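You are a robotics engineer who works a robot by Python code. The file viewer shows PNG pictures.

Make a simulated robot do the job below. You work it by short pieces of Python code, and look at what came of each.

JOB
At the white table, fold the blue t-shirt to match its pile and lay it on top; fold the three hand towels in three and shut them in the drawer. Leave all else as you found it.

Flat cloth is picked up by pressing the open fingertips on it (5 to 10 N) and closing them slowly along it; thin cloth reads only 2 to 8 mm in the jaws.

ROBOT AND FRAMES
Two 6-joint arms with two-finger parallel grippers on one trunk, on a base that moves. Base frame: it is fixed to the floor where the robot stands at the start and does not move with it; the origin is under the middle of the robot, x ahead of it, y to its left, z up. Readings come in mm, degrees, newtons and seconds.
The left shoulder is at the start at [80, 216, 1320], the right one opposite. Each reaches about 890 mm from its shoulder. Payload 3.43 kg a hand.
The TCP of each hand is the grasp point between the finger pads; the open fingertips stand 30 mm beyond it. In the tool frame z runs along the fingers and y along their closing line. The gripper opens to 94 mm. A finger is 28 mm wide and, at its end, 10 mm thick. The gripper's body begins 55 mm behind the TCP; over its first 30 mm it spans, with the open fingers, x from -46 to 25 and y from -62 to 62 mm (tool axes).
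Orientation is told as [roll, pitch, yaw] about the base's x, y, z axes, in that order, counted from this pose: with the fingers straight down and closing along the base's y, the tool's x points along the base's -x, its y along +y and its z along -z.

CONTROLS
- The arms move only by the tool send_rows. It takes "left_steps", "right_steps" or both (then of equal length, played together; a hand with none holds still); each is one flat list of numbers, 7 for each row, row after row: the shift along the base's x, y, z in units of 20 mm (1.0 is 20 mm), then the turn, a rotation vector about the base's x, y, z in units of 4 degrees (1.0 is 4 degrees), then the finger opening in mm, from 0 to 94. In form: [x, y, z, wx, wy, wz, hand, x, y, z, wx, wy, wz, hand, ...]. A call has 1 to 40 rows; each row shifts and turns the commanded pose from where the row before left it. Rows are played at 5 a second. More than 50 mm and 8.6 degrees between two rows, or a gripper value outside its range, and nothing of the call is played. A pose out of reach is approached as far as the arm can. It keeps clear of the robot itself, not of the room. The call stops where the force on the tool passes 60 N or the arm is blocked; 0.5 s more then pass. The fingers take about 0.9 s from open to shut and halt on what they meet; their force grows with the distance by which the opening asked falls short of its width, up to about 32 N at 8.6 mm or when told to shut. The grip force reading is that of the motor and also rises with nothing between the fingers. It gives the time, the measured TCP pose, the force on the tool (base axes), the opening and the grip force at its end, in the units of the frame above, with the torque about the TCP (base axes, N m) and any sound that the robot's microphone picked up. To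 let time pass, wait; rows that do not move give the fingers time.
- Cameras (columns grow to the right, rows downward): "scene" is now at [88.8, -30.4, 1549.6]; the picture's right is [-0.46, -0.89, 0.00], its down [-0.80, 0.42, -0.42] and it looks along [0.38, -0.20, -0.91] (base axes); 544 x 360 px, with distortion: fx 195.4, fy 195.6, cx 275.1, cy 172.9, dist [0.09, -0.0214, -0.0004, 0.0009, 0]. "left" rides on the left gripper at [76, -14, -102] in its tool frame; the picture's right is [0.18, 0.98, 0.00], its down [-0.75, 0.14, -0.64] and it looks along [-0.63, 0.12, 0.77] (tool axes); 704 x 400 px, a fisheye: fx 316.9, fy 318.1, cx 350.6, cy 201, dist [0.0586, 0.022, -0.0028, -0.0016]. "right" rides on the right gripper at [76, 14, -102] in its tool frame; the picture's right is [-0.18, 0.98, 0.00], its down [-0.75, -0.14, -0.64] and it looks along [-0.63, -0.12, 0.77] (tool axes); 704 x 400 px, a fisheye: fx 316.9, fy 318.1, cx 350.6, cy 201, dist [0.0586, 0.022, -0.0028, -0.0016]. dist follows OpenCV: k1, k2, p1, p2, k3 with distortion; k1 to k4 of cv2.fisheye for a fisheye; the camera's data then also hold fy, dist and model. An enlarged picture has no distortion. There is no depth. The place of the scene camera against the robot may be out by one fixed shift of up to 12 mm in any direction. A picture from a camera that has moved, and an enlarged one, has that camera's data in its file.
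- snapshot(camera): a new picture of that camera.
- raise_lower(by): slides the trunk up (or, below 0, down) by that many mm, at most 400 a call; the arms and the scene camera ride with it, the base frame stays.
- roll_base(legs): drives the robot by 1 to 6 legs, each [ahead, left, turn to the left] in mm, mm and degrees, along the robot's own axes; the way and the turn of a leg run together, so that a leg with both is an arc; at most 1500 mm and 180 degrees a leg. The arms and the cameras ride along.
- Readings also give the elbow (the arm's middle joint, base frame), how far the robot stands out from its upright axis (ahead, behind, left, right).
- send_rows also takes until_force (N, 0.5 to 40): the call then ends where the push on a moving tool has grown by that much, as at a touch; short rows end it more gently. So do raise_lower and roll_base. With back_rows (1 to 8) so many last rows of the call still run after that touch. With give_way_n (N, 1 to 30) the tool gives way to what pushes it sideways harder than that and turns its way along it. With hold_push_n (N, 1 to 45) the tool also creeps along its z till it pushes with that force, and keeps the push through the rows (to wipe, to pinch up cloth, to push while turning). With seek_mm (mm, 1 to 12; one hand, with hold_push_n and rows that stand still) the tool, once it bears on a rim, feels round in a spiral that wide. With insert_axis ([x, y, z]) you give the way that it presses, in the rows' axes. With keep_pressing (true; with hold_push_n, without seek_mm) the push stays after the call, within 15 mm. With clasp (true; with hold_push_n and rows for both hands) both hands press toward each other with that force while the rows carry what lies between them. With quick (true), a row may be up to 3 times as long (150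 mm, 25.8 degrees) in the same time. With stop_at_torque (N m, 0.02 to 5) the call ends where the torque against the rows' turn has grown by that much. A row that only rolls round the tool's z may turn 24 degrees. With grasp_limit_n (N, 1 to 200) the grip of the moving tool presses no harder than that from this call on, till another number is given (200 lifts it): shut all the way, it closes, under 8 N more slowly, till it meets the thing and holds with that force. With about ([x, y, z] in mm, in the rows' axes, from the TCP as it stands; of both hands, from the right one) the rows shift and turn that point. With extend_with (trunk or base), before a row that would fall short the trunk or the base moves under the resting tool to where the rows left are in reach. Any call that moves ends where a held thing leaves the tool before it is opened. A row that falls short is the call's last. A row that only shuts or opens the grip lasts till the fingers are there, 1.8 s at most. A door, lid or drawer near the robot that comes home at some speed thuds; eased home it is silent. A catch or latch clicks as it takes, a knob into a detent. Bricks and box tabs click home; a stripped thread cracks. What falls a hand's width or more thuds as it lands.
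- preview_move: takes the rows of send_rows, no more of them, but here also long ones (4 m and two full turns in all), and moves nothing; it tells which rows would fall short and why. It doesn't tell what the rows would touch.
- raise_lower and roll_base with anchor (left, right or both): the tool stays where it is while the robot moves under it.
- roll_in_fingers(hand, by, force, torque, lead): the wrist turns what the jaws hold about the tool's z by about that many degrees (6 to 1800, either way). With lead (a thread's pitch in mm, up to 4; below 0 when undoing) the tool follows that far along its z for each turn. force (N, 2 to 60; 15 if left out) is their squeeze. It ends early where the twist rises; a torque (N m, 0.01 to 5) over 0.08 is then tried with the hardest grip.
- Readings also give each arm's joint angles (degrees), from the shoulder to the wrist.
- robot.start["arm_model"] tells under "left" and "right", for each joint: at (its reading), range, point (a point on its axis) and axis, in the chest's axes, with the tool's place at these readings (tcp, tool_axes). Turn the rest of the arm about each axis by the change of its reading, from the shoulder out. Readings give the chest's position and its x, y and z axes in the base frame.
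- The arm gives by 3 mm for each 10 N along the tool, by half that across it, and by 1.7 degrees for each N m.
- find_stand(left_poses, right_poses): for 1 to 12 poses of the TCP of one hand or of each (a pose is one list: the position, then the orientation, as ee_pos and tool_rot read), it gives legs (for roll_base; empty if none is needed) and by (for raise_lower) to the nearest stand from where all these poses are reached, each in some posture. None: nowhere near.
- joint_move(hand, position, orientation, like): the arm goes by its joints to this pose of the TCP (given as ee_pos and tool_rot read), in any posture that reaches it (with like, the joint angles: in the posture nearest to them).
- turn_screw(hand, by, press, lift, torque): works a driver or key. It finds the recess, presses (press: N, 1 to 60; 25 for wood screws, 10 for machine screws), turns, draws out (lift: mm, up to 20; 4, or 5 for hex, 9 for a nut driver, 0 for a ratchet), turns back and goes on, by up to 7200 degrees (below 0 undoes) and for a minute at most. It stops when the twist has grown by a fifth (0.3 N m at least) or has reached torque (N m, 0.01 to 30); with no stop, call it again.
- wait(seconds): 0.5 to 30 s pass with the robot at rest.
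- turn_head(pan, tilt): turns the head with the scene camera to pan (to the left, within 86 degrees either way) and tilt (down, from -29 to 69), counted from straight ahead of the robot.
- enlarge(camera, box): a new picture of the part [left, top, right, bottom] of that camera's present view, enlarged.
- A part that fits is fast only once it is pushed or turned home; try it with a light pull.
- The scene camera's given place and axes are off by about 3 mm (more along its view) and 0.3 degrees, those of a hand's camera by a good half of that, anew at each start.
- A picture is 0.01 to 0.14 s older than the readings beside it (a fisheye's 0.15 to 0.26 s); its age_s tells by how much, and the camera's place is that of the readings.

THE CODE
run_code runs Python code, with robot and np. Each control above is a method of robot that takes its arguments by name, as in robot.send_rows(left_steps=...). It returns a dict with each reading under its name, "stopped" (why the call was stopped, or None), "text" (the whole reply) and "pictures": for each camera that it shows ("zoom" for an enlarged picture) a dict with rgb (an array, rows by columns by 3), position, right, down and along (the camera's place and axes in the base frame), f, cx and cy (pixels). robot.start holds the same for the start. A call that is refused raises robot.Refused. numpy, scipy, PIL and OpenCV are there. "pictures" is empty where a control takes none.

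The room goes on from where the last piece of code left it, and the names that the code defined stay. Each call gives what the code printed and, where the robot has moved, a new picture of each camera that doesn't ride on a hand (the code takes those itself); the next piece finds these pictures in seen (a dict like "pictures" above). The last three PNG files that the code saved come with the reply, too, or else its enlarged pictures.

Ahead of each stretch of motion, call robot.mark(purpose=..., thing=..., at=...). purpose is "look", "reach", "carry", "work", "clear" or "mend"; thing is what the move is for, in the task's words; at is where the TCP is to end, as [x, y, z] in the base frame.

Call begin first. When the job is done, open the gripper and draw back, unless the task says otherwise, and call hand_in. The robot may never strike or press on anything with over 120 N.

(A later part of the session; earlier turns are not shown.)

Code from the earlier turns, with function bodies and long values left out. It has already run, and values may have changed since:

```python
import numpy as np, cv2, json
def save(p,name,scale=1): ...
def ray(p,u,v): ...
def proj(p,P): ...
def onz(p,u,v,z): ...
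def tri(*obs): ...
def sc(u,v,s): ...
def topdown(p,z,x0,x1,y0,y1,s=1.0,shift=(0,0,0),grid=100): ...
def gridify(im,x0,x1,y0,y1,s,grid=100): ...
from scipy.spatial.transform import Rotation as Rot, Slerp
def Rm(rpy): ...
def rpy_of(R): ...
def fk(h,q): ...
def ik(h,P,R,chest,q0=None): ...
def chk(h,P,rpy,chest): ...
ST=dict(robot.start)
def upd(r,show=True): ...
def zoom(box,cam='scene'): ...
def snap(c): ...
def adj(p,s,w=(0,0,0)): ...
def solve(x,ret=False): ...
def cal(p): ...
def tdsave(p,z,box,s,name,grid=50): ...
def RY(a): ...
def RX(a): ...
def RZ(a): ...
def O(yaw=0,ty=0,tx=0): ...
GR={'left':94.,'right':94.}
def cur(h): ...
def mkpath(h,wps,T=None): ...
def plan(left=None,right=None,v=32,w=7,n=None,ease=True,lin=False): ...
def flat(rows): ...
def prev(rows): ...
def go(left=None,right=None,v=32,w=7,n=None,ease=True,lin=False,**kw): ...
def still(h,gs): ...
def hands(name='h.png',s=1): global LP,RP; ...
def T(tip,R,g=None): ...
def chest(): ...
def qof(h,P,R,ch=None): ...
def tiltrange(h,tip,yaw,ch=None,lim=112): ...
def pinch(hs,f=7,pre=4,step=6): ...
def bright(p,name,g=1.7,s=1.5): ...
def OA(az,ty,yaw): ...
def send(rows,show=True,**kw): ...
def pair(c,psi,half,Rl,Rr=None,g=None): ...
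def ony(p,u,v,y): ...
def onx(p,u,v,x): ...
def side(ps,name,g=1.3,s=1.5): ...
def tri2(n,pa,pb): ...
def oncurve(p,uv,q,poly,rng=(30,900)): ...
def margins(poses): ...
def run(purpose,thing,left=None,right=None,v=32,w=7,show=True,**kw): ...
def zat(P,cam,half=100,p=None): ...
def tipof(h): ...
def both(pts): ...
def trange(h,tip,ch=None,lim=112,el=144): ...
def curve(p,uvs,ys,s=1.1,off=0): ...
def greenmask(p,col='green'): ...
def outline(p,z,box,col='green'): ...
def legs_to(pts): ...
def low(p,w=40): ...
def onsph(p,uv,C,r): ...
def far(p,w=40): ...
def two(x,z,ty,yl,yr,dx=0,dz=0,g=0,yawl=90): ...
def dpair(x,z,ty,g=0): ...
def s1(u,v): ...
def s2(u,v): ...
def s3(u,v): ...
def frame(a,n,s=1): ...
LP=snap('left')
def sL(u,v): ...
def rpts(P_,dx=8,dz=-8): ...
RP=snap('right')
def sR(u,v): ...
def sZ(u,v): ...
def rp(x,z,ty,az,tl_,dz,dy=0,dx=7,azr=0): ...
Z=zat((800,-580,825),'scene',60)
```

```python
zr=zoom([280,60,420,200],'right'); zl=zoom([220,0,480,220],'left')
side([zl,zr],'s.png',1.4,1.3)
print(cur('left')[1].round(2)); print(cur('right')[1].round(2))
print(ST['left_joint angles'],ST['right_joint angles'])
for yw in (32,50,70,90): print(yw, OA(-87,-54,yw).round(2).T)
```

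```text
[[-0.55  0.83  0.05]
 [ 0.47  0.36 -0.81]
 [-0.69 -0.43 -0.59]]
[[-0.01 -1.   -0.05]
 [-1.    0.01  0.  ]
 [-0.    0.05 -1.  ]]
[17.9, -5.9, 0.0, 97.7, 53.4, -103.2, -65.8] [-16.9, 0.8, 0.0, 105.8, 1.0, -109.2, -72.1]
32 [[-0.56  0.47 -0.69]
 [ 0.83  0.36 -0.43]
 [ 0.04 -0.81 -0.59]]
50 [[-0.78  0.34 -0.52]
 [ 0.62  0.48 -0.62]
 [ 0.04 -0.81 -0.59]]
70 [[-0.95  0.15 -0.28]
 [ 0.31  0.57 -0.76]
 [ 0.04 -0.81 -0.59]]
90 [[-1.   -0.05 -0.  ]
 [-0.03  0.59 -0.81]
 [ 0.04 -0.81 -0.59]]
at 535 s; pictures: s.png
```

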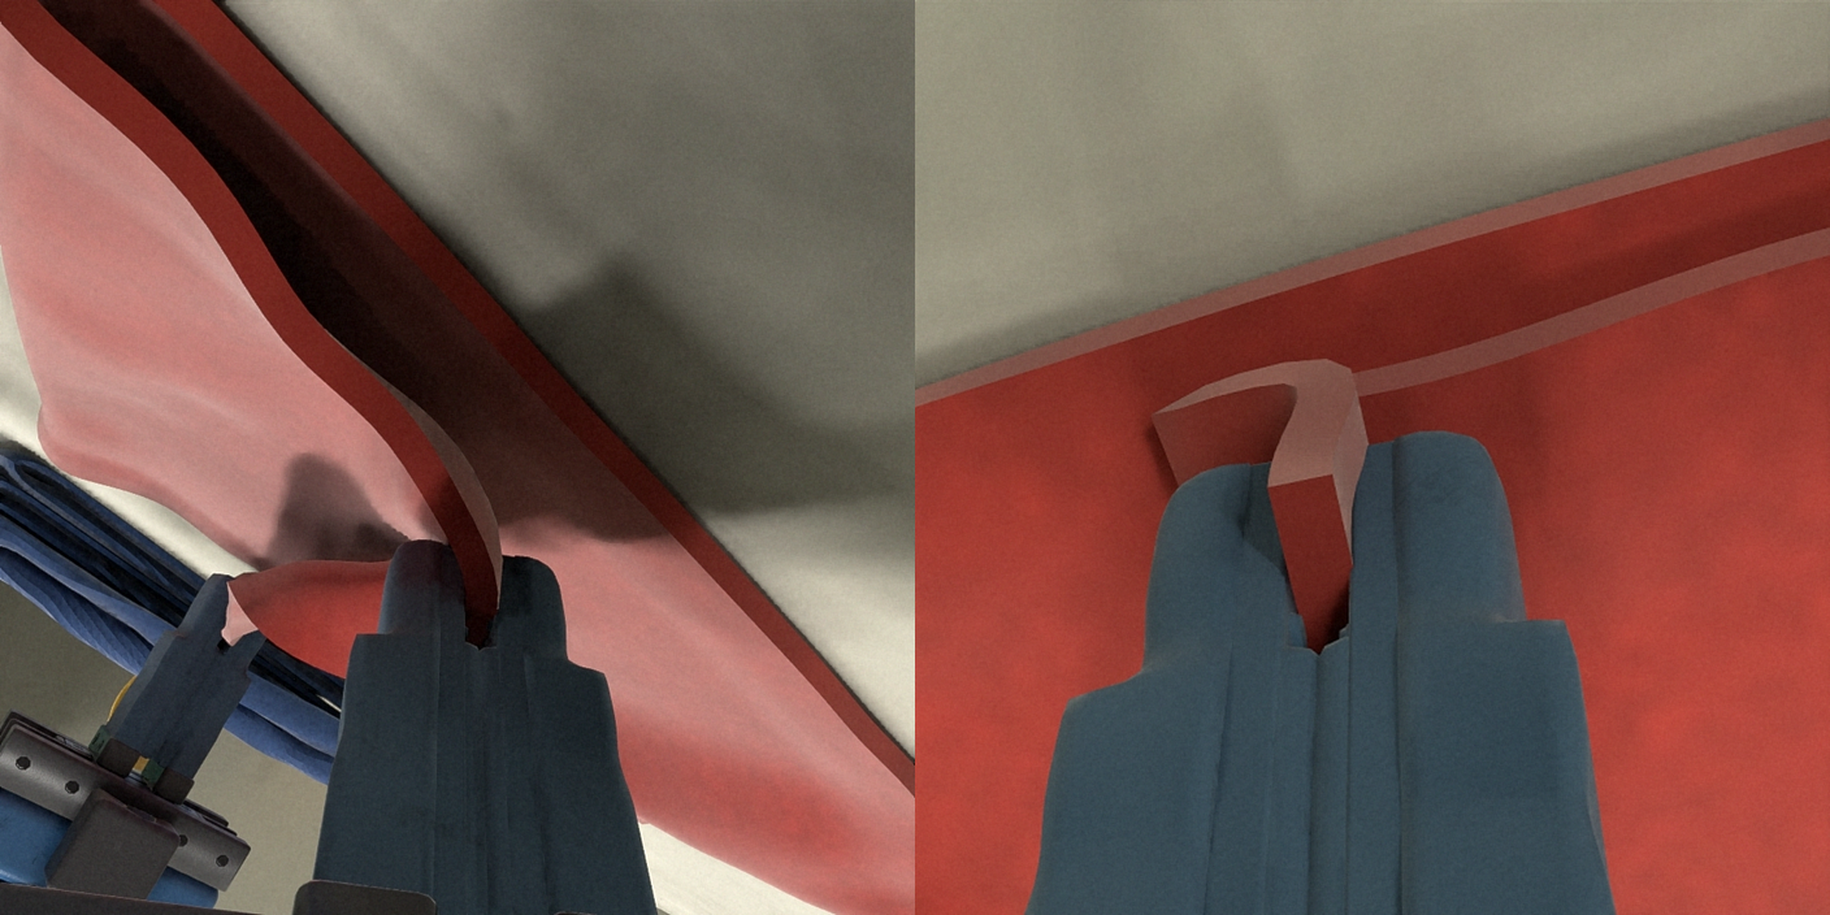

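```python
for yw,ty in ((70,-54),(70,-45),(60,-50),(80,-50)):
    L=[T((768,-464,841),OA(-87,ty,yw),0)]; Rr=[T((764,-700,841),OA(0,0,90),0)]
    rows,poses=plan(L,Rr,16,6); prev(rows); margins(poses)
```

```text
8 rows: every row is in reach
left min [  17.   -6.   93.   53. -103.  -63.] max [  18.   -3.   97.   53. -101.  -28.] err 0.0 at 1 elbow z 1018
right min [ -17.   -2.  106.    0. -109.  -73.] max [ -17.    1.  108.    1. -107.  -72.] err 0.0 at 5 elbow z 1019
9 rows: every row is in reach
left min [  13.   -6.   98.   45. -103.  -63.] max [  18.   -4.   99.   53. -100.  -23.] err 0.0 at 9 elbow z 1018
right min [ -17.   -2.  106.    0. -109.  -73.] max [ -17.    1.  108.    1. -107.  -72.] err 0.0 at 4 elbow z 1019
7 rows: every row is in reach
left min [  15.   -6.   96.   50. -103.  -63.] max [  18.   -4.   98.   53. -100.  -36.] err 0.0 at 1 elbow z 1018
right min [ -17.   -2.  106.    0. -109.  -73.] max [ -17.    1.  108.    1. -107.  -72.] err 0.0 at 5 elbow z 1019
10 rows: every row is in reach
left min [  15.   -6.   96.   50. -103.  -63.] max [  18.   -4.   98.   53. -100.  -16.] err 0.0 at 1 elbow z 1018
right min [ -17.   -2.  106.    0. -109.  -73.] max [ -17.    1.  108.    1. -107.  -72.] err 0.0 at 1 elbow z 1019
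at 535 s; pictures: scene
```

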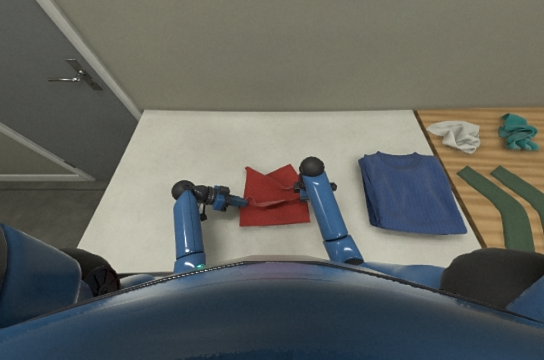

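```python
r=run('work','red hand towel',[T((768,-464,842),OA(-87,-52,74),0)],[T((764,-700,841),OA(0,0,90),0)],16,6)
Z=zat((800,-580,825),'scene',60); save(Z,'z.png',1.5)
hands(s=1.1)
```

```text
9 rows: every row is in reach
t 537.3 stop=None base [356.5, -589.4, -0.0] chest z 1382
  left [767.0, -440.5, 859.9] [-51.0, -12.4, -7.2] F[-2.8, 2.3, 1.9] w 2.8 g 32.2
  right [764.1, -699.8, 871.3] [0.2, 0.0, 89.8] F[-2.1, 2.1, 1.7] w 2.8 g 32.3 
  >> left joints allow a turn about the tool's z of: [150.0, -190.0] right joints allow a turn about the tool's z of: [240.0, -100.0]
at 537 s; pictures: scene, z.png, h.png
```

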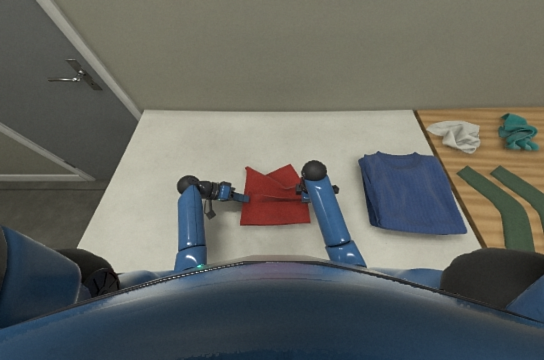

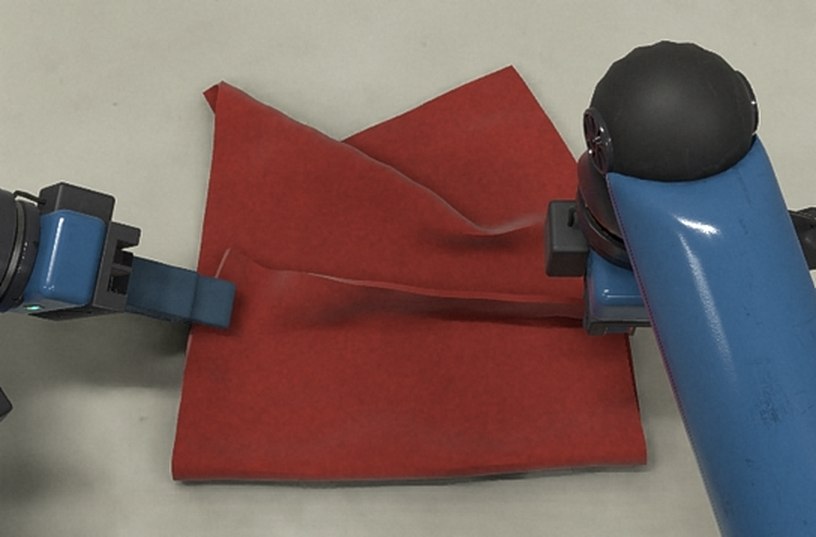

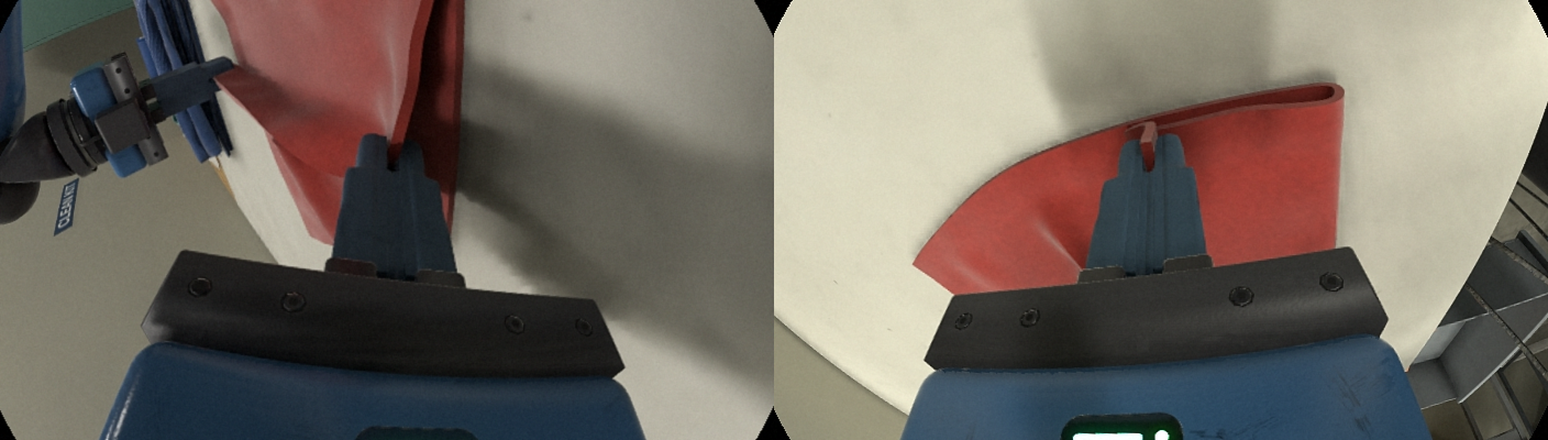

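```python
for n,(u,v,z) in dict(noseL=(173,479,828),noseR=(646,464,828),flapcornerL=(228,249,850),ridgeL=(222,82,832),tipL=(204,92,824),cR=(513,66,824),cross=(343,141,826),ridgeR=(487,232,832)).items():
    print(n,onz(Z,*sc(u,v,1.5),z).round(0))
for n,(u,v,z) in dict(nose=(1343,90,828),cR=(914,263,824)).items():
    print(n,onz(RP,*sc(u-774.4,v,1.1),z).round(0))
z2=zat((925,-450,825),'scene',22); save(z2,'z.png',1.5)
```

```text
noseL [ 664. -443.  828.]
noseR [ 675. -722.  828.]
flapcornerL [ 803. -467.  850.]
ridgeL [ 938. -450.  832.]
tipL [ 934. -437.  824.]
cR [ 957. -652.  824.]
cross [ 895. -535.  826.]
ridgeR [ 824. -631.  832.]
nose [ 677. -717.  828.]
cR [ 956. -649.  824.]
at 537 s; pictures: z.png
```

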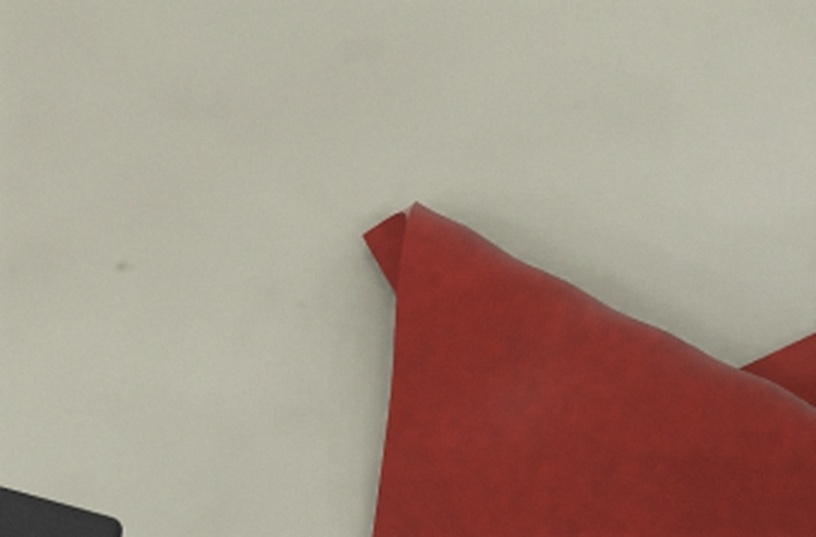

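```python
RL0=OA(-87,-52,74); RL1=OA(0,3,-90)
from scipy.spatial.transform import Rotation as Rot_
sl=Slerp([0,1],Rot_.from_matrix([RL0,RL1]))
L=[T((769,-464,843),RL0,0),T((770,-464,844),RL0,0),T((771,-460,846),RL0,16),T((776,-432,853),sl(.05).as_matrix(),22),T((825,-420,890),sl(.45).as_matrix(),34),T((928,-458,878),RL1,40)]
Rr=[T((772,-700,841),OA(0,0,90),22),T((782,-700,841),OA(0,0,90),40),T((815,-699,842),OA(0,2,90),40),T((845,-692,858),OA(4,3,90),40),T((890,-665,868),OA(15,3,90),40),T((934,-635,850),OA(27.5,3,90),40)]
rows,poses=plan(L,Rr,14,7); prev(rows); margins(poses)
for h in rows:
    p,r_=poses[h]; print(h); print(np.c_[p+30*r_.as_matrix()[:,:,2],np.r_[0,rows[h][:,6]]].round(0))
```

```text
21 rows: left hand would fall short: row 11, 12 (row 11: joint 5 at its end (1 is at the shoulder); short by 8.0 mm and 4.0 degrees; another posture of the arm reaches the last pose; with extend_with the robot looks for a place from which the rows are in reach)
left min [ -10.   -3.   77.    1. -115.  -80.] max [  19.   26.   96.   52. -101.  -23.] err 9.8 at 12 elbow z 1018
right min [ -19.   -0.   65.   -0. -109.  -99.] max [-15.  31. 107.   1. -99. -73.] err 0.0 at 21 elbow z 1020
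left
[[ 768. -464.  841.    0.]
 [ 769. -464.  843.    0.]
 [ 770. -464.  844.    1.]
 [ 770. -463.  845.    8.]
 [ 771. -461.  846.   14.]
 [ 772. -453.  847.   18.]
 [ 774. -438.  850.   20.]
 [ 777. -431.  854.   23.]
 [ 782. -429.  861.   25.]
 [ 791. -426.  870.   27.]
 [ 802. -424.  880.   29.]
 [ 814. -422.  888.   32.]
 [ 826. -420.  890.   34.]
 [ 837. -419.  889.   35.]
 [ 848. -420.  888.   36.]
 [ 860. -423.  887.   36.]
 [ 873. -428.  886.   37.]
 [ 885. -433.  885.   38.]
 [ 899. -440.  883.   38.]
 [ 912. -448.  881.   39.]
 [ 923. -455.  879.   40.]
 [ 928. -458.  878.   40.]]
right
[[ 764. -700.  841.    0.]
 [ 771. -700.  841.   19.]
 [ 785. -700.  841.   40.]
 [ 799. -700.  841.   40.]
 [ 812. -699.  842.   40.]
 [ 825. -698.  845.   40.]
 [ 837. -695.  853.   40.]
 [ 847. -691.  859.   40.]
 [ 857. -687.  862.   40.]
 [ 867. -681.  864.   40.]
 [ 875. -675.  866.   40.]
 [ 883. -670.  868.   40.]
 [ 890. -665.  868.   40.]
 [ 897. -660.  868.   40.]
 [ 903. -656.  867.   40.]
 [ 910. -652.  866.   40.]
 [ 915. -648.  864.   40.]
 [ 921. -645.  861.   40.]
 [ 926. -641.  858.   40.]
 [ 930. -638.  855.   40.]
 [ 933. -636.  852.   40.]
 [ 934. -635.  850.   40.]]
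at 537 s; pictures: scene
```

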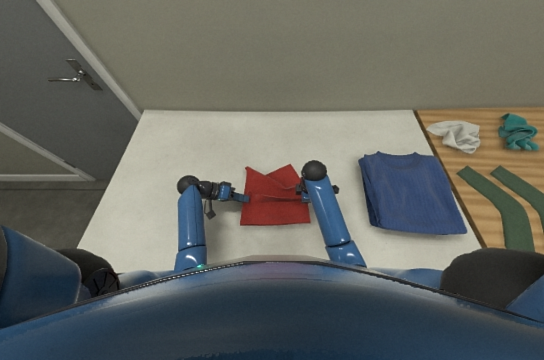

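```python
L[3]=T((776,-432,852),RY(-2)@sl(.05).as_matrix(),22)
L[4]=T((835,-425,878),RY(-9)@sl(.45).as_matrix(),34)
L[5]=T((928,-458,874),RL1,40)
r=run('clear','red hand towel',L,Rr,14,7)
if r:
    Z=zat((800,-580,825),'scene',60); save(Z,'z.png',1.5)
    hands(s=1.1)
```

```text
21 rows: every row is in reach
t 542.1 stop=None base [356.5, -589.4, -0.0] chest z 1382
  left [929.7, -457.8, 904.9] [-2.7, -0.1, -89.9] F[-3.9, 0.1, 3.1] w 40.8 g 0.1
  right [935.1, -634.5, 880.2] [3.0, 0.1, 117.8] F[-3.1, 2.2, 2.5] w 40.0 g 0.1 
  >> left joints allow a turn about the tool's z of: [90.0, -250.0] right joints allow a turn about the tool's z of: [270.0, -70.0]
at 542 s; pictures: scene, z.png, h.png
```

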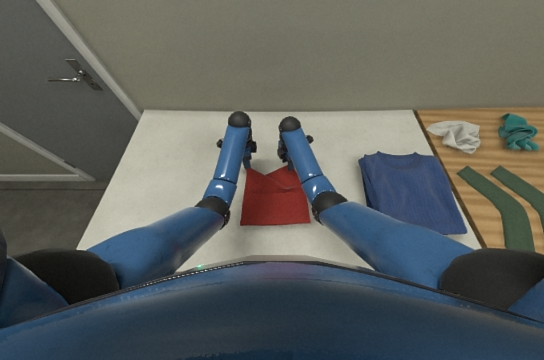

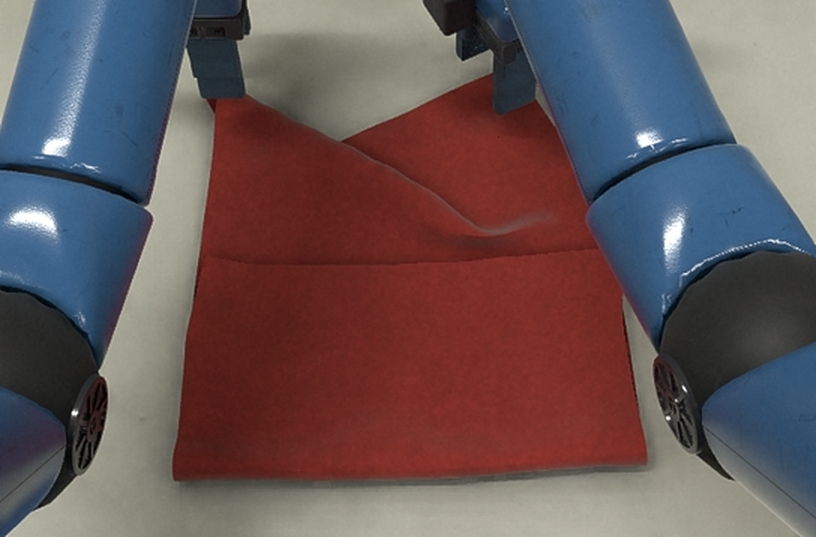

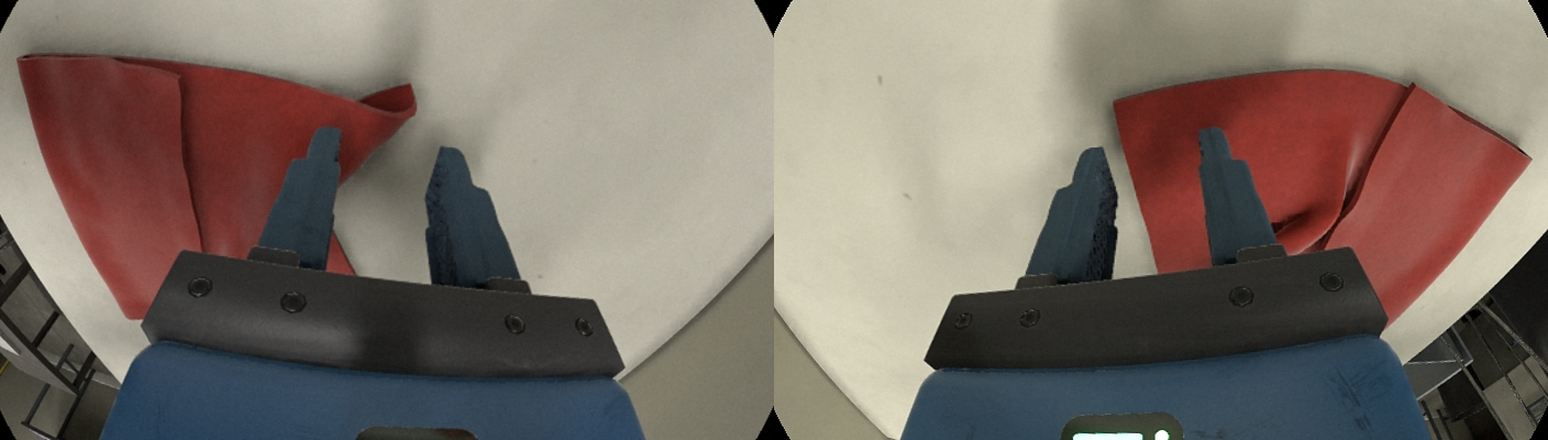

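```python
for n,(u,v,z) in dict(noseL=(173,479,828),noseR=(647,464,828),flapL=(208,256,829),flapM=(400,264,829),flapR=(595,248,829)).items():
    print(n,onz(Z,*sc(u,v,1.5),z).round(0))
for n,(u,v,z) in dict(cR=(1114,101,824),far=(1157,272,824),side=(1250,76,824),side2=(1340,70,824),flap=(1412,84,829),nose=(1530,159,828)).items():
    print(n,onz(RP,*sc(u-774.4,v,1.1),z).round(0))
for n,(u,v,z) in dict(tip=(410,84,824),ridge=(415,110,834),flap=(179,77,829),nose=(18,58,828)).items():
    print(n,onz(LP,*sc(u,v,1.1),z).round(0))
zl=zoom([300,50,420,150],'left'); side([zl],'s.png',1.5,1.0)
```

```text
noseL [ 664. -442.  828.]
noseR [ 675. -723.  828.]
flapL [ 808. -451.  829.]
flapM [ 803. -575.  829.]
flapR [ 815. -700.  829.]
cR [ 959. -648.  824.]
far [ 906. -542.  824.]
side [ 902. -679.  824.]
side2 [ 859. -698.  824.]
flap [ 818. -710.  829.]
nose [ 667. -715.  828.]
tip [ 935. -437.  824.]
ridge [ 940. -447.  834.]
flap [ 804. -450.  829.]
nose [ 663. -443.  828.]
at 542 s; pictures: s.png
```

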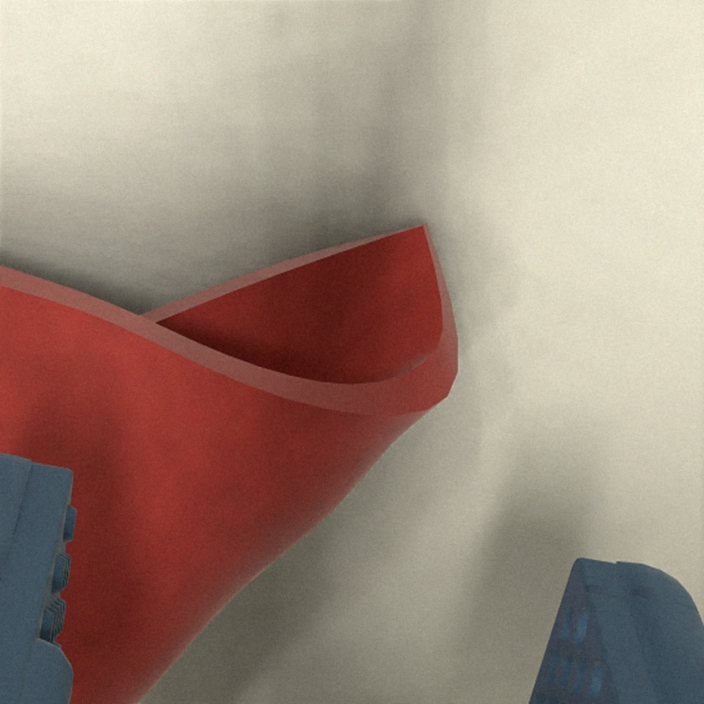

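```python
r=run('reach','red hand towel',None,[T((935,-633.5,826.5),OA(27,3,90),40)],12,7)
r=pinch(['right'],7,pre=3,step=6)
zr=zoom([270,50,430,210],'right'); side([zr],'s.png',1.5,1.0)
hands(s=1.1); print(tipof('right'))
```

```text
4 rows: every row is in reach
t 543.1 stop=None base [356.5, -589.4, -0.0] chest z 1382
  left [929.4, -458.0, 904.9] [-2.7, -0.1, -89.8] F[-3.9, 0.1, 2.9] w 40.8 g 0.1
  right [936.3, -633.3, 856.2] [3.0, 0.0, 116.9] F[-2.3, 2.2, 2.9] w 40.0 g 0.1 
  >> right joints allow a turn about the tool's z of: [270.0, -70.0]
t 547.3 stop=None base [356.5, -589.4, -0.0] chest z 1382
  left [929.1, -458.0, 905.2] [-2.7, -0.1, -89.8] F[-1.8, 1.0, 1.9] w 40.8 g 0.0
  right [936.1, -633.2, 853.0] [3.2, 0.1, 116.7] F[-4.0, 2.8, 8.3] w 4.4 g 32.3 
  >> right joints allow a turn about the tool's z of: [270.0, -70.0]
[ 934.62740953 -633.99915374  823.0468227 ]
at 547 s; pictures: scene, s.png, h.png
```

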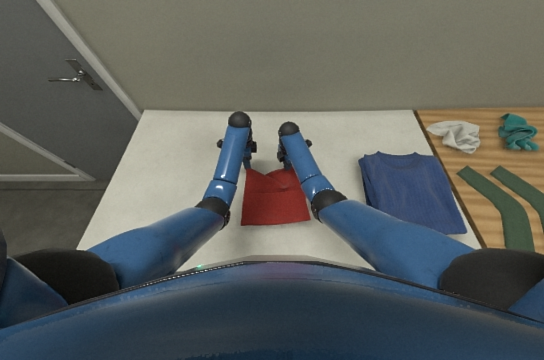

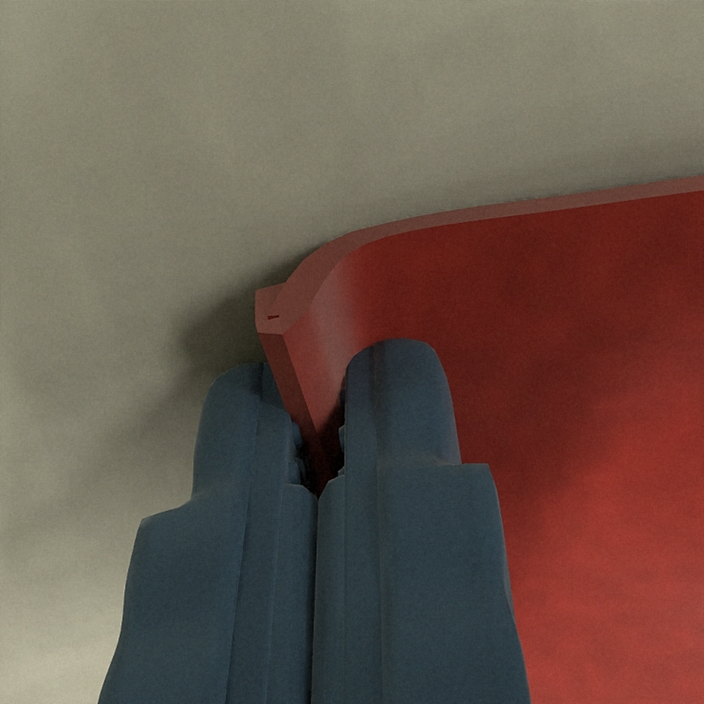

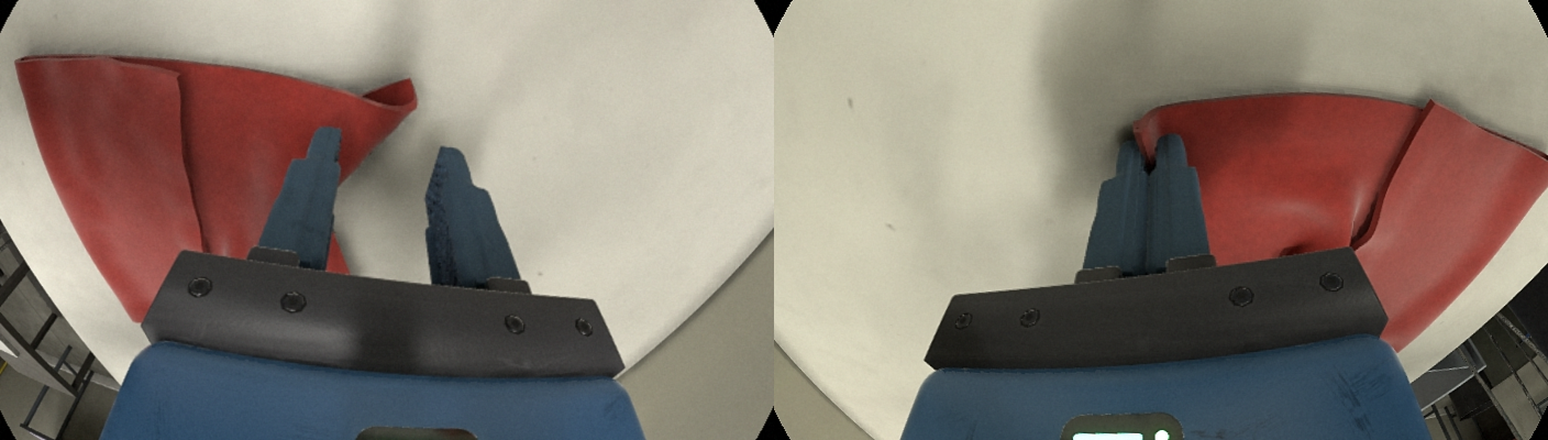

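```python
Z=zat((800,-580,825),'scene',60); save(Z,'z.png',1.5)
for n,(u,v,z) in dict(side=(1250,95,824),side2=(1340,94,824),flap=(1431,100,829)).items():
    print(n,onz(RP,*sc(u-774.4,v,1.1),z).round(0))
for n,(u,v,z) in dict(tip=(410,79,824),ridge=(415,106,834),flap=(178,74,829),nose=(16,61,828),side=(280,72,826)).items():
    print(n,onz(LP,*sc(u,v,1.1),z).round(0))
```

```text
side [ 909. -674.  824.]
side2 [ 871. -688.  824.]
flap [ 827. -704.  829.]
tip [ 934. -434.  824.]
ridge [ 939. -445.  834.]
flap [ 803. -449.  829.]
nose [ 659. -445.  828.]
side [ 864. -442.  826.]
at 547 s; pictures: z.png
```

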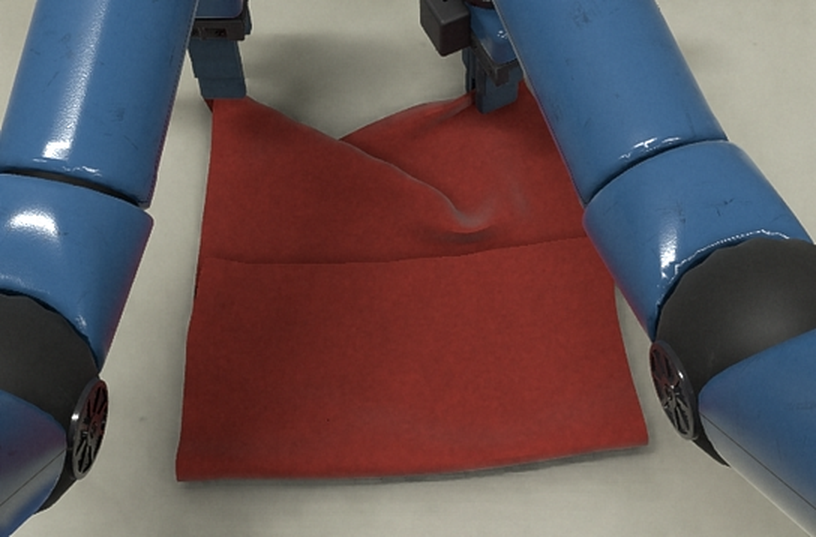

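```python
Rr=[T((937,-648,848),OA(20,3,90),0),T((941,-678,860),OA(9,3,90),0),T((946,-699,846),OA(2,3,90),0)]
r=run('mend','red hand towel',None,Rr,12,6)
Z=zat((800,-580,825),'scene',60); save(Z,'z.png',1.5)
hands(s=1.1)
```

```text
9 rows: every row is in reach
t 549.6 stop=None base [356.5, -589.4, -0.0] chest z 1382
  left [929.5, -458.0, 904.9] [-2.7, -0.1, -89.8] F[-1.0, 0.5, 0.5] w 40.8 g 0.0
  right [947.6, -699.3, 874.3] [2.8, -0.1, 92.3] F[-3.6, 4.5, 1.8] w 4.4 g 32.2 
  >> right joints allow a turn about the tool's z of: [250.0, -90.0]
at 550 s; pictures: scene, z.png, h.png
```

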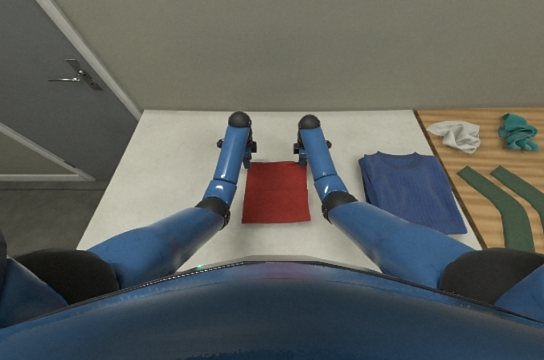

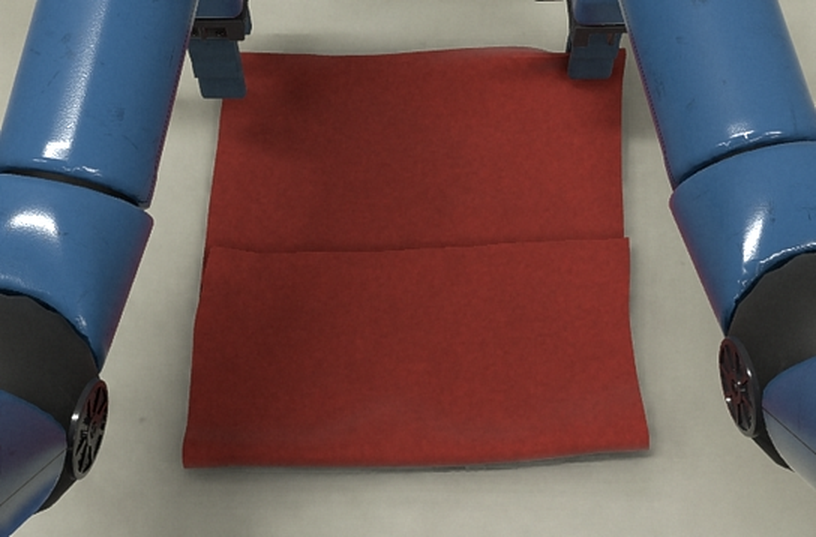

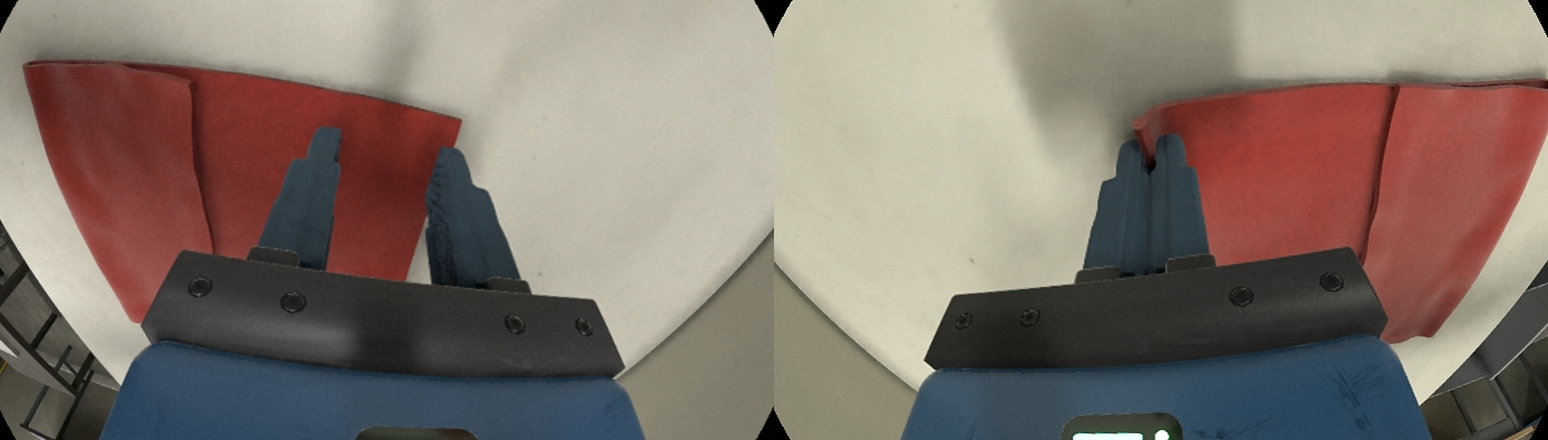

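```python
for n,(u,v,z) in dict(noseL=(183,467,828),noseM=(420,466,828),noseR=(649,448,828),flapL=(209,247,829),flapM=(400,251,829),flapR=(629,238,829),farM=(350,56,824),far2=(260,54,824)).items():
    print(n,onz(Z,*sc(u,v,1.5),z).round(0))
for n,(u,v,z) in dict(corner=(462,120,824),far=(408,275,824),flap=(192,82,829),nose=(24,66,828),side=(350,92,824)).items():
    print(n,onz(LP,*sc(u,v,1.1),z).round(0))
```

```text
noseL [ 671. -448.  828.]
noseM [ 673. -588.  828.]
noseR [ 684. -725.  828.]
flapL [ 814. -451.  829.]
flapM [ 812. -575.  829.]
flapR [ 822. -723.  829.]
farM [ 965. -538.  824.]
far2 [ 966. -474.  824.]
corner [ 968. -451.  824.]
far [ 967. -583.  824.]
flap [ 812. -453.  829.]
nose [ 668. -449.  828.]
side [ 904. -448.  824.]
at 550 s; pictures: none, as the robot has not moved
```

```python
r=run('reach','red hand towel',[T((949,-473,848),OA(0,3,-90),40),T((953,-476,826.5),OA(0,3,-90),40)],None,14,7)
r=pinch(['left'],7,pre=3,step=6)
Z=zat((800,-580,825),'scene',60); save(Z,'z.png',1.5)
hands(s=1.1); print(tipof('left'))
```

```text
6 rows: every row is in reach
t 551.2 stop=None base [356.5, -589.4, -0.0] chest z 1382
  left [955.0, -475.2, 856.3] [-3.0, -0.1, -90.1] F[-1.8, -0.6, 3.1] w 40.8 g 0.1
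  right [947.5, -699.3, 874.3] [2.8, -0.1, 92.3] F[-3.6, 4.0, 2.1] w 4.4 g 32.5 
  >> left joints allow a turn about the tool's z of: [90.0, -250.0]
t 564.0 stop=None base [356.5, -589.4, -0.0] chest z 1382
  left [954.8, -476.0, 852.8] [-3.1, 0.1, -90.1] F[-1.2, 0.3, 7.0] w 6.0 g 10.2
  right [947.1, -699.3, 874.7] [2.7, -0.1, 92.3] F[-3.0, 2.9, 1.6] w 4.4 g 32.1 
  >> left joints allow a turn about the tool's z of: [90.0, -250.0]
[ 953.17772933 -475.94488529  822.84394552]
at 564 s; pictures: scene, z.png, h.png
```

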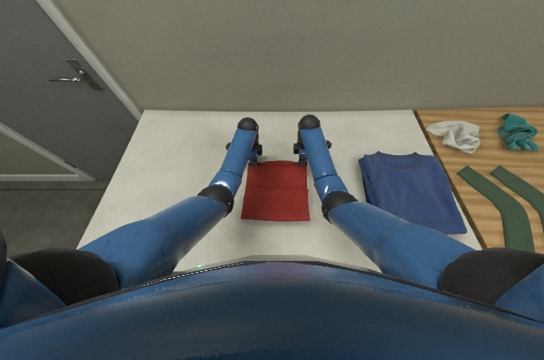

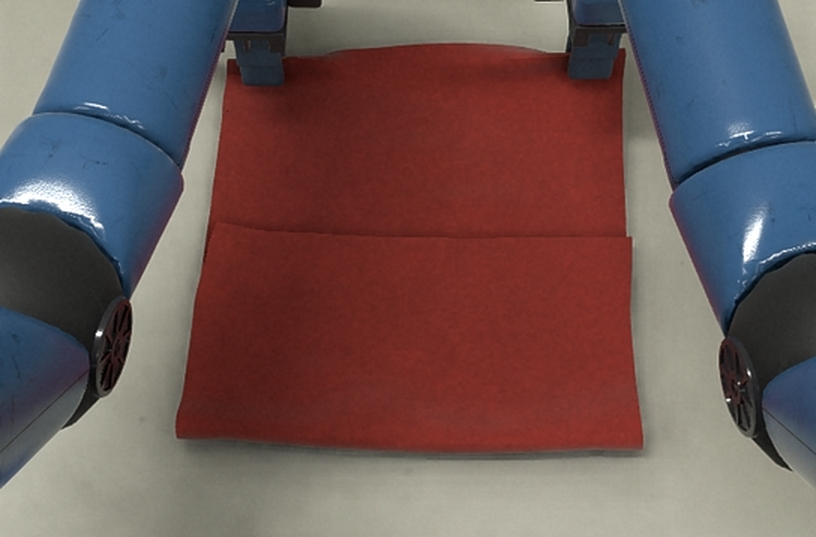

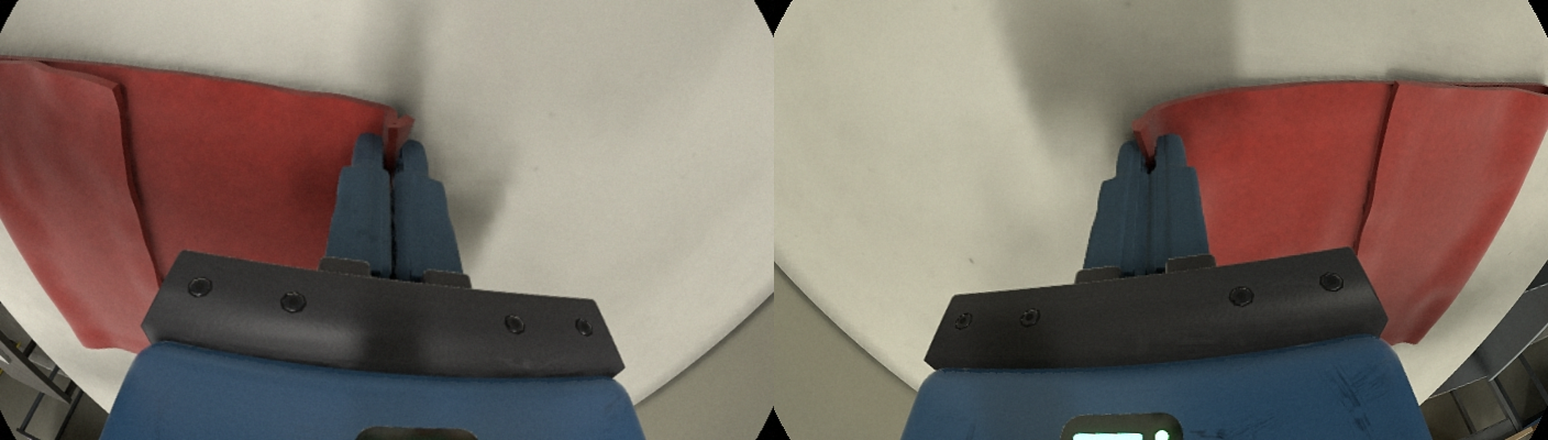

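```python
print(r['text'])
zl=zoom([290,50,430,190],'left'); side([zl],'s.png',1.5,1.0)
for n,(u,v,z) in dict(noseL=(176,438,828),noseM=(420,452,828),noseR=(643,448,828),flapL=(212,224,829),flapM=(400,236,829),flapR=(631,237,829)).items():
    print(n,onz(Z,*sc(u,v,1.5),z).round(0))
```

```text
time: 564.0
left_ee_pos: [954.8, -476.0, 852.8]
left_tool_rot: [-3.1, 0.1, -90.1]
left_ft_force: [-1.2, 0.3, 7.0]
left_mean force: [-2.25, 0.39, 6.66]
left_ft_torque: [-0.12, -0.14, -0.01]
left_grip_width: 6.0
left_gripper_force: 10.2
left_joint angles: [-11.9, 32.1, 0.0, 57.9, 0.5, -93.0, -78.7]
left_elbow: [655.0, -414.0, 1095.0]
right_ee_pos: [947.1, -699.3, 874.7]
right_tool_rot: [2.7, -0.1, 92.3]
right_ft_force: [-3.0, 2.9, 1.6]
right_mean force: [-2.5, 3.2, 2.12]
right_ft_torque: [-0.49, -0.49, 0.08]
right_grip_width: 4.4
right_gripper_force: 32.1
right_joint angles: [-10.6, 29.1, 0.0, 66.9, 0.5, -98.7, -81.2]
right_elbow: [643.0, -761.0, 1083.0]
left joints allow a turn about the tool's z of: [90.0, -250.0]
trunk travel left (down, up): [-714.0, 126.0]
robot x, y, heading: [356.5, -589.4, -0.0]
stands out: [660.0, 410.0, 340.0, 360.0]
chest position: [356.7, -585.7, 1382.0]
chest axes: [[1.0, 0.0077, 0.0003], [-0.0077, 1.0, 0.0001], [-0.0003, -0.0001, 1.0]]
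head pan, tilt: [0.1, 60.0]
noseL [ 688. -442.  828.]
noseM [ 681. -588.  828.]
noseR [ 684. -721.  828.]
flapL [ 830. -452.  829.]
flapM [ 822. -575.  829.]
flapR [ 822. -724.  829.]
at 564 s; pictures: s.png
```

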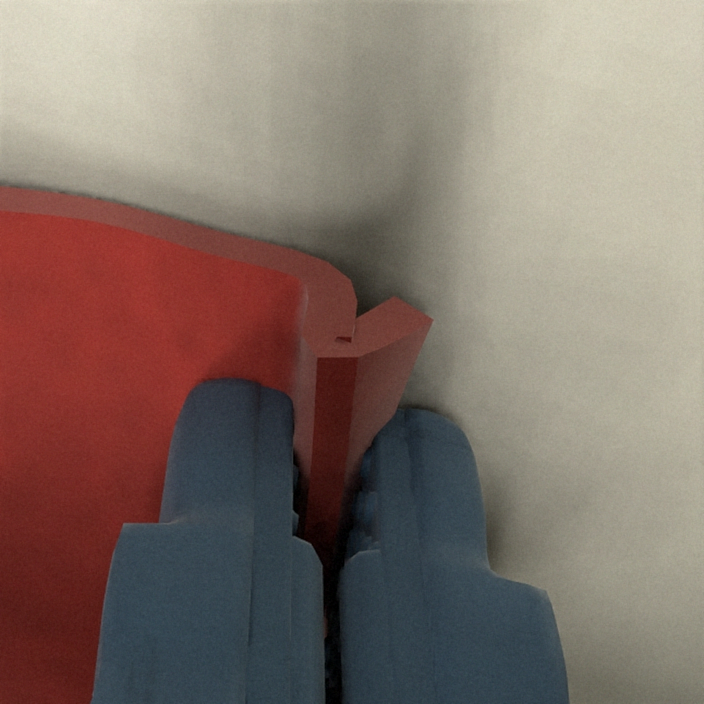

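```python
pts=[(938,870,0,0.0),(893,920,-11,.2),(827,934,-26,.5),(765,905,-36,.8),(722,851,-40,1)]
L=[T((x+2,-476+6*f,z),OA(0,ty,-90),0) for x,z,ty,f in pts]
Rr=[T((x-2,-699+5*f,z),OA(0,ty,90),0) for x,z,ty,f in pts]
rows,poses=plan(L,Rr,24,6); t=prev(rows); margins(poses)
if 'every row' in t:
    rows={h:np.r_[np.zeros((1,7)),a] for h,a in rows.items()}
    robot.mark(purpose='work',thing='red hand towel',at=[float(x) for x in poses['left'][0][-1]])
    r=send(rows)
    Z=zat((780,-585,825),'scene',60); save(Z,'z.png',1.5)
    hands(s=1.1)
```

```text
16 rows: every row is in reach
left min [ -36.  -30.   63.  -26. -106.  -79.] max [-11.  31. 129.   0. -62. -48.] err 0.0 at 8 elbow z 1018
right min [ -39.  -30.   68.  -27. -106.  -81.] max [-11.  29. 129.   0. -63. -45.] err 0.0 at 4 elbow z 1018
t 567.9 stop=None base [356.5, -589.4, -0.0] chest z 1382
  left [704.1, -469.9, 869.9] [39.7, 0.0, -90.2] F[-0.6, 1.4, 2.2] w 4.4 g 31.8
  right [701.2, -693.4, 873.9] [-39.8, 0.0, 89.8] F[-1.9, 2.0, 3.5] w 4.4 g 32.2 
  >> left joints allow a turn about the tool's z of: [120.0, -220.0] right joints allow a turn about the tool's z of: [210.0, -120.0]
at 568 s; pictures: scene, z.png, h.png
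```

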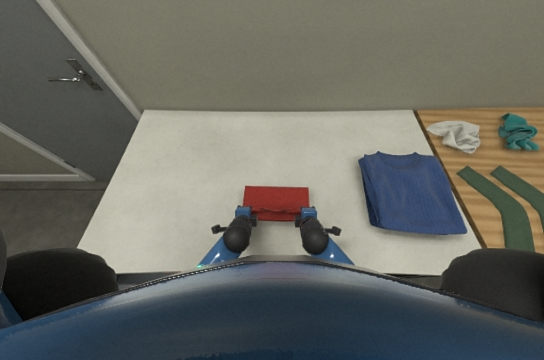

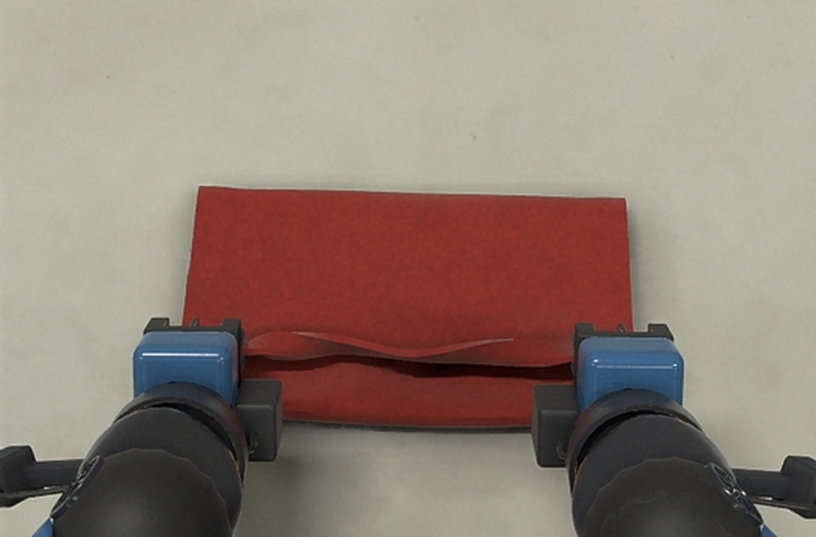

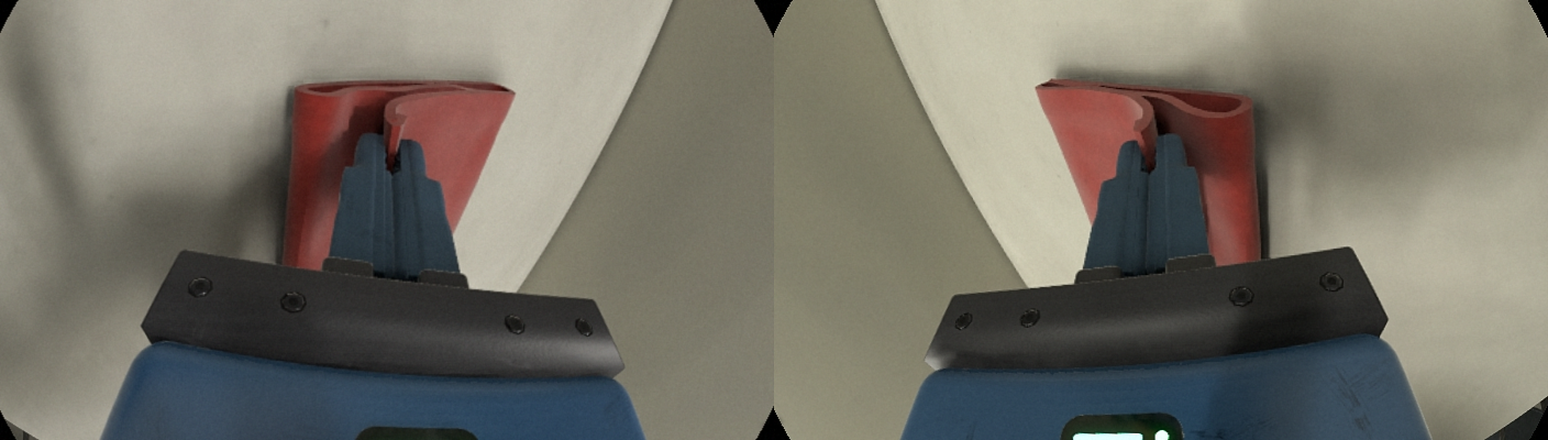

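```python
for n,(u,v,z) in dict(farL=(199,187,830),farR=(626,199,830),noseM=(420,427,828),noseL=(290,422,828)).items():
    print(n,onz(Z,*sc(u,v,1.5),z).round(0))
for n,(u,v,z) in dict(nose=(295,90,828),far=(514,93,830)).items():
    print('L',n,onz(LP,*sc(u,v,1.1),z).round(0))
for n,(u,v,z) in dict(nose=(1253,102,828),far=(1036,88,830)).items():
    print('R',n,onz(RP,*sc(u-774.4,v,1.1),z).round(0))
zl=zoom([250,40,490,190],'left'); zr=zoom([220,40,460,190],'right'); side([zl,zr],'s.png',1.4,1.1)
print(tipof('left'),tipof('right'))
```

```text
farL [ 837. -447.  830.]
farR [ 830. -726.  830.]
noseM [ 680. -592.  828.]
noseL [ 683. -515.  828.]
L nose [ 688. -440.  828.]
L far [ 849. -452.  830.]
R nose [ 686. -717.  828.]
R far [ 845. -715.  830.]
[ 723.26291778 -469.96689147  846.81801335] [ 720.40317399 -693.46703199  850.85149429]
at 568 s; pictures: s.png
```

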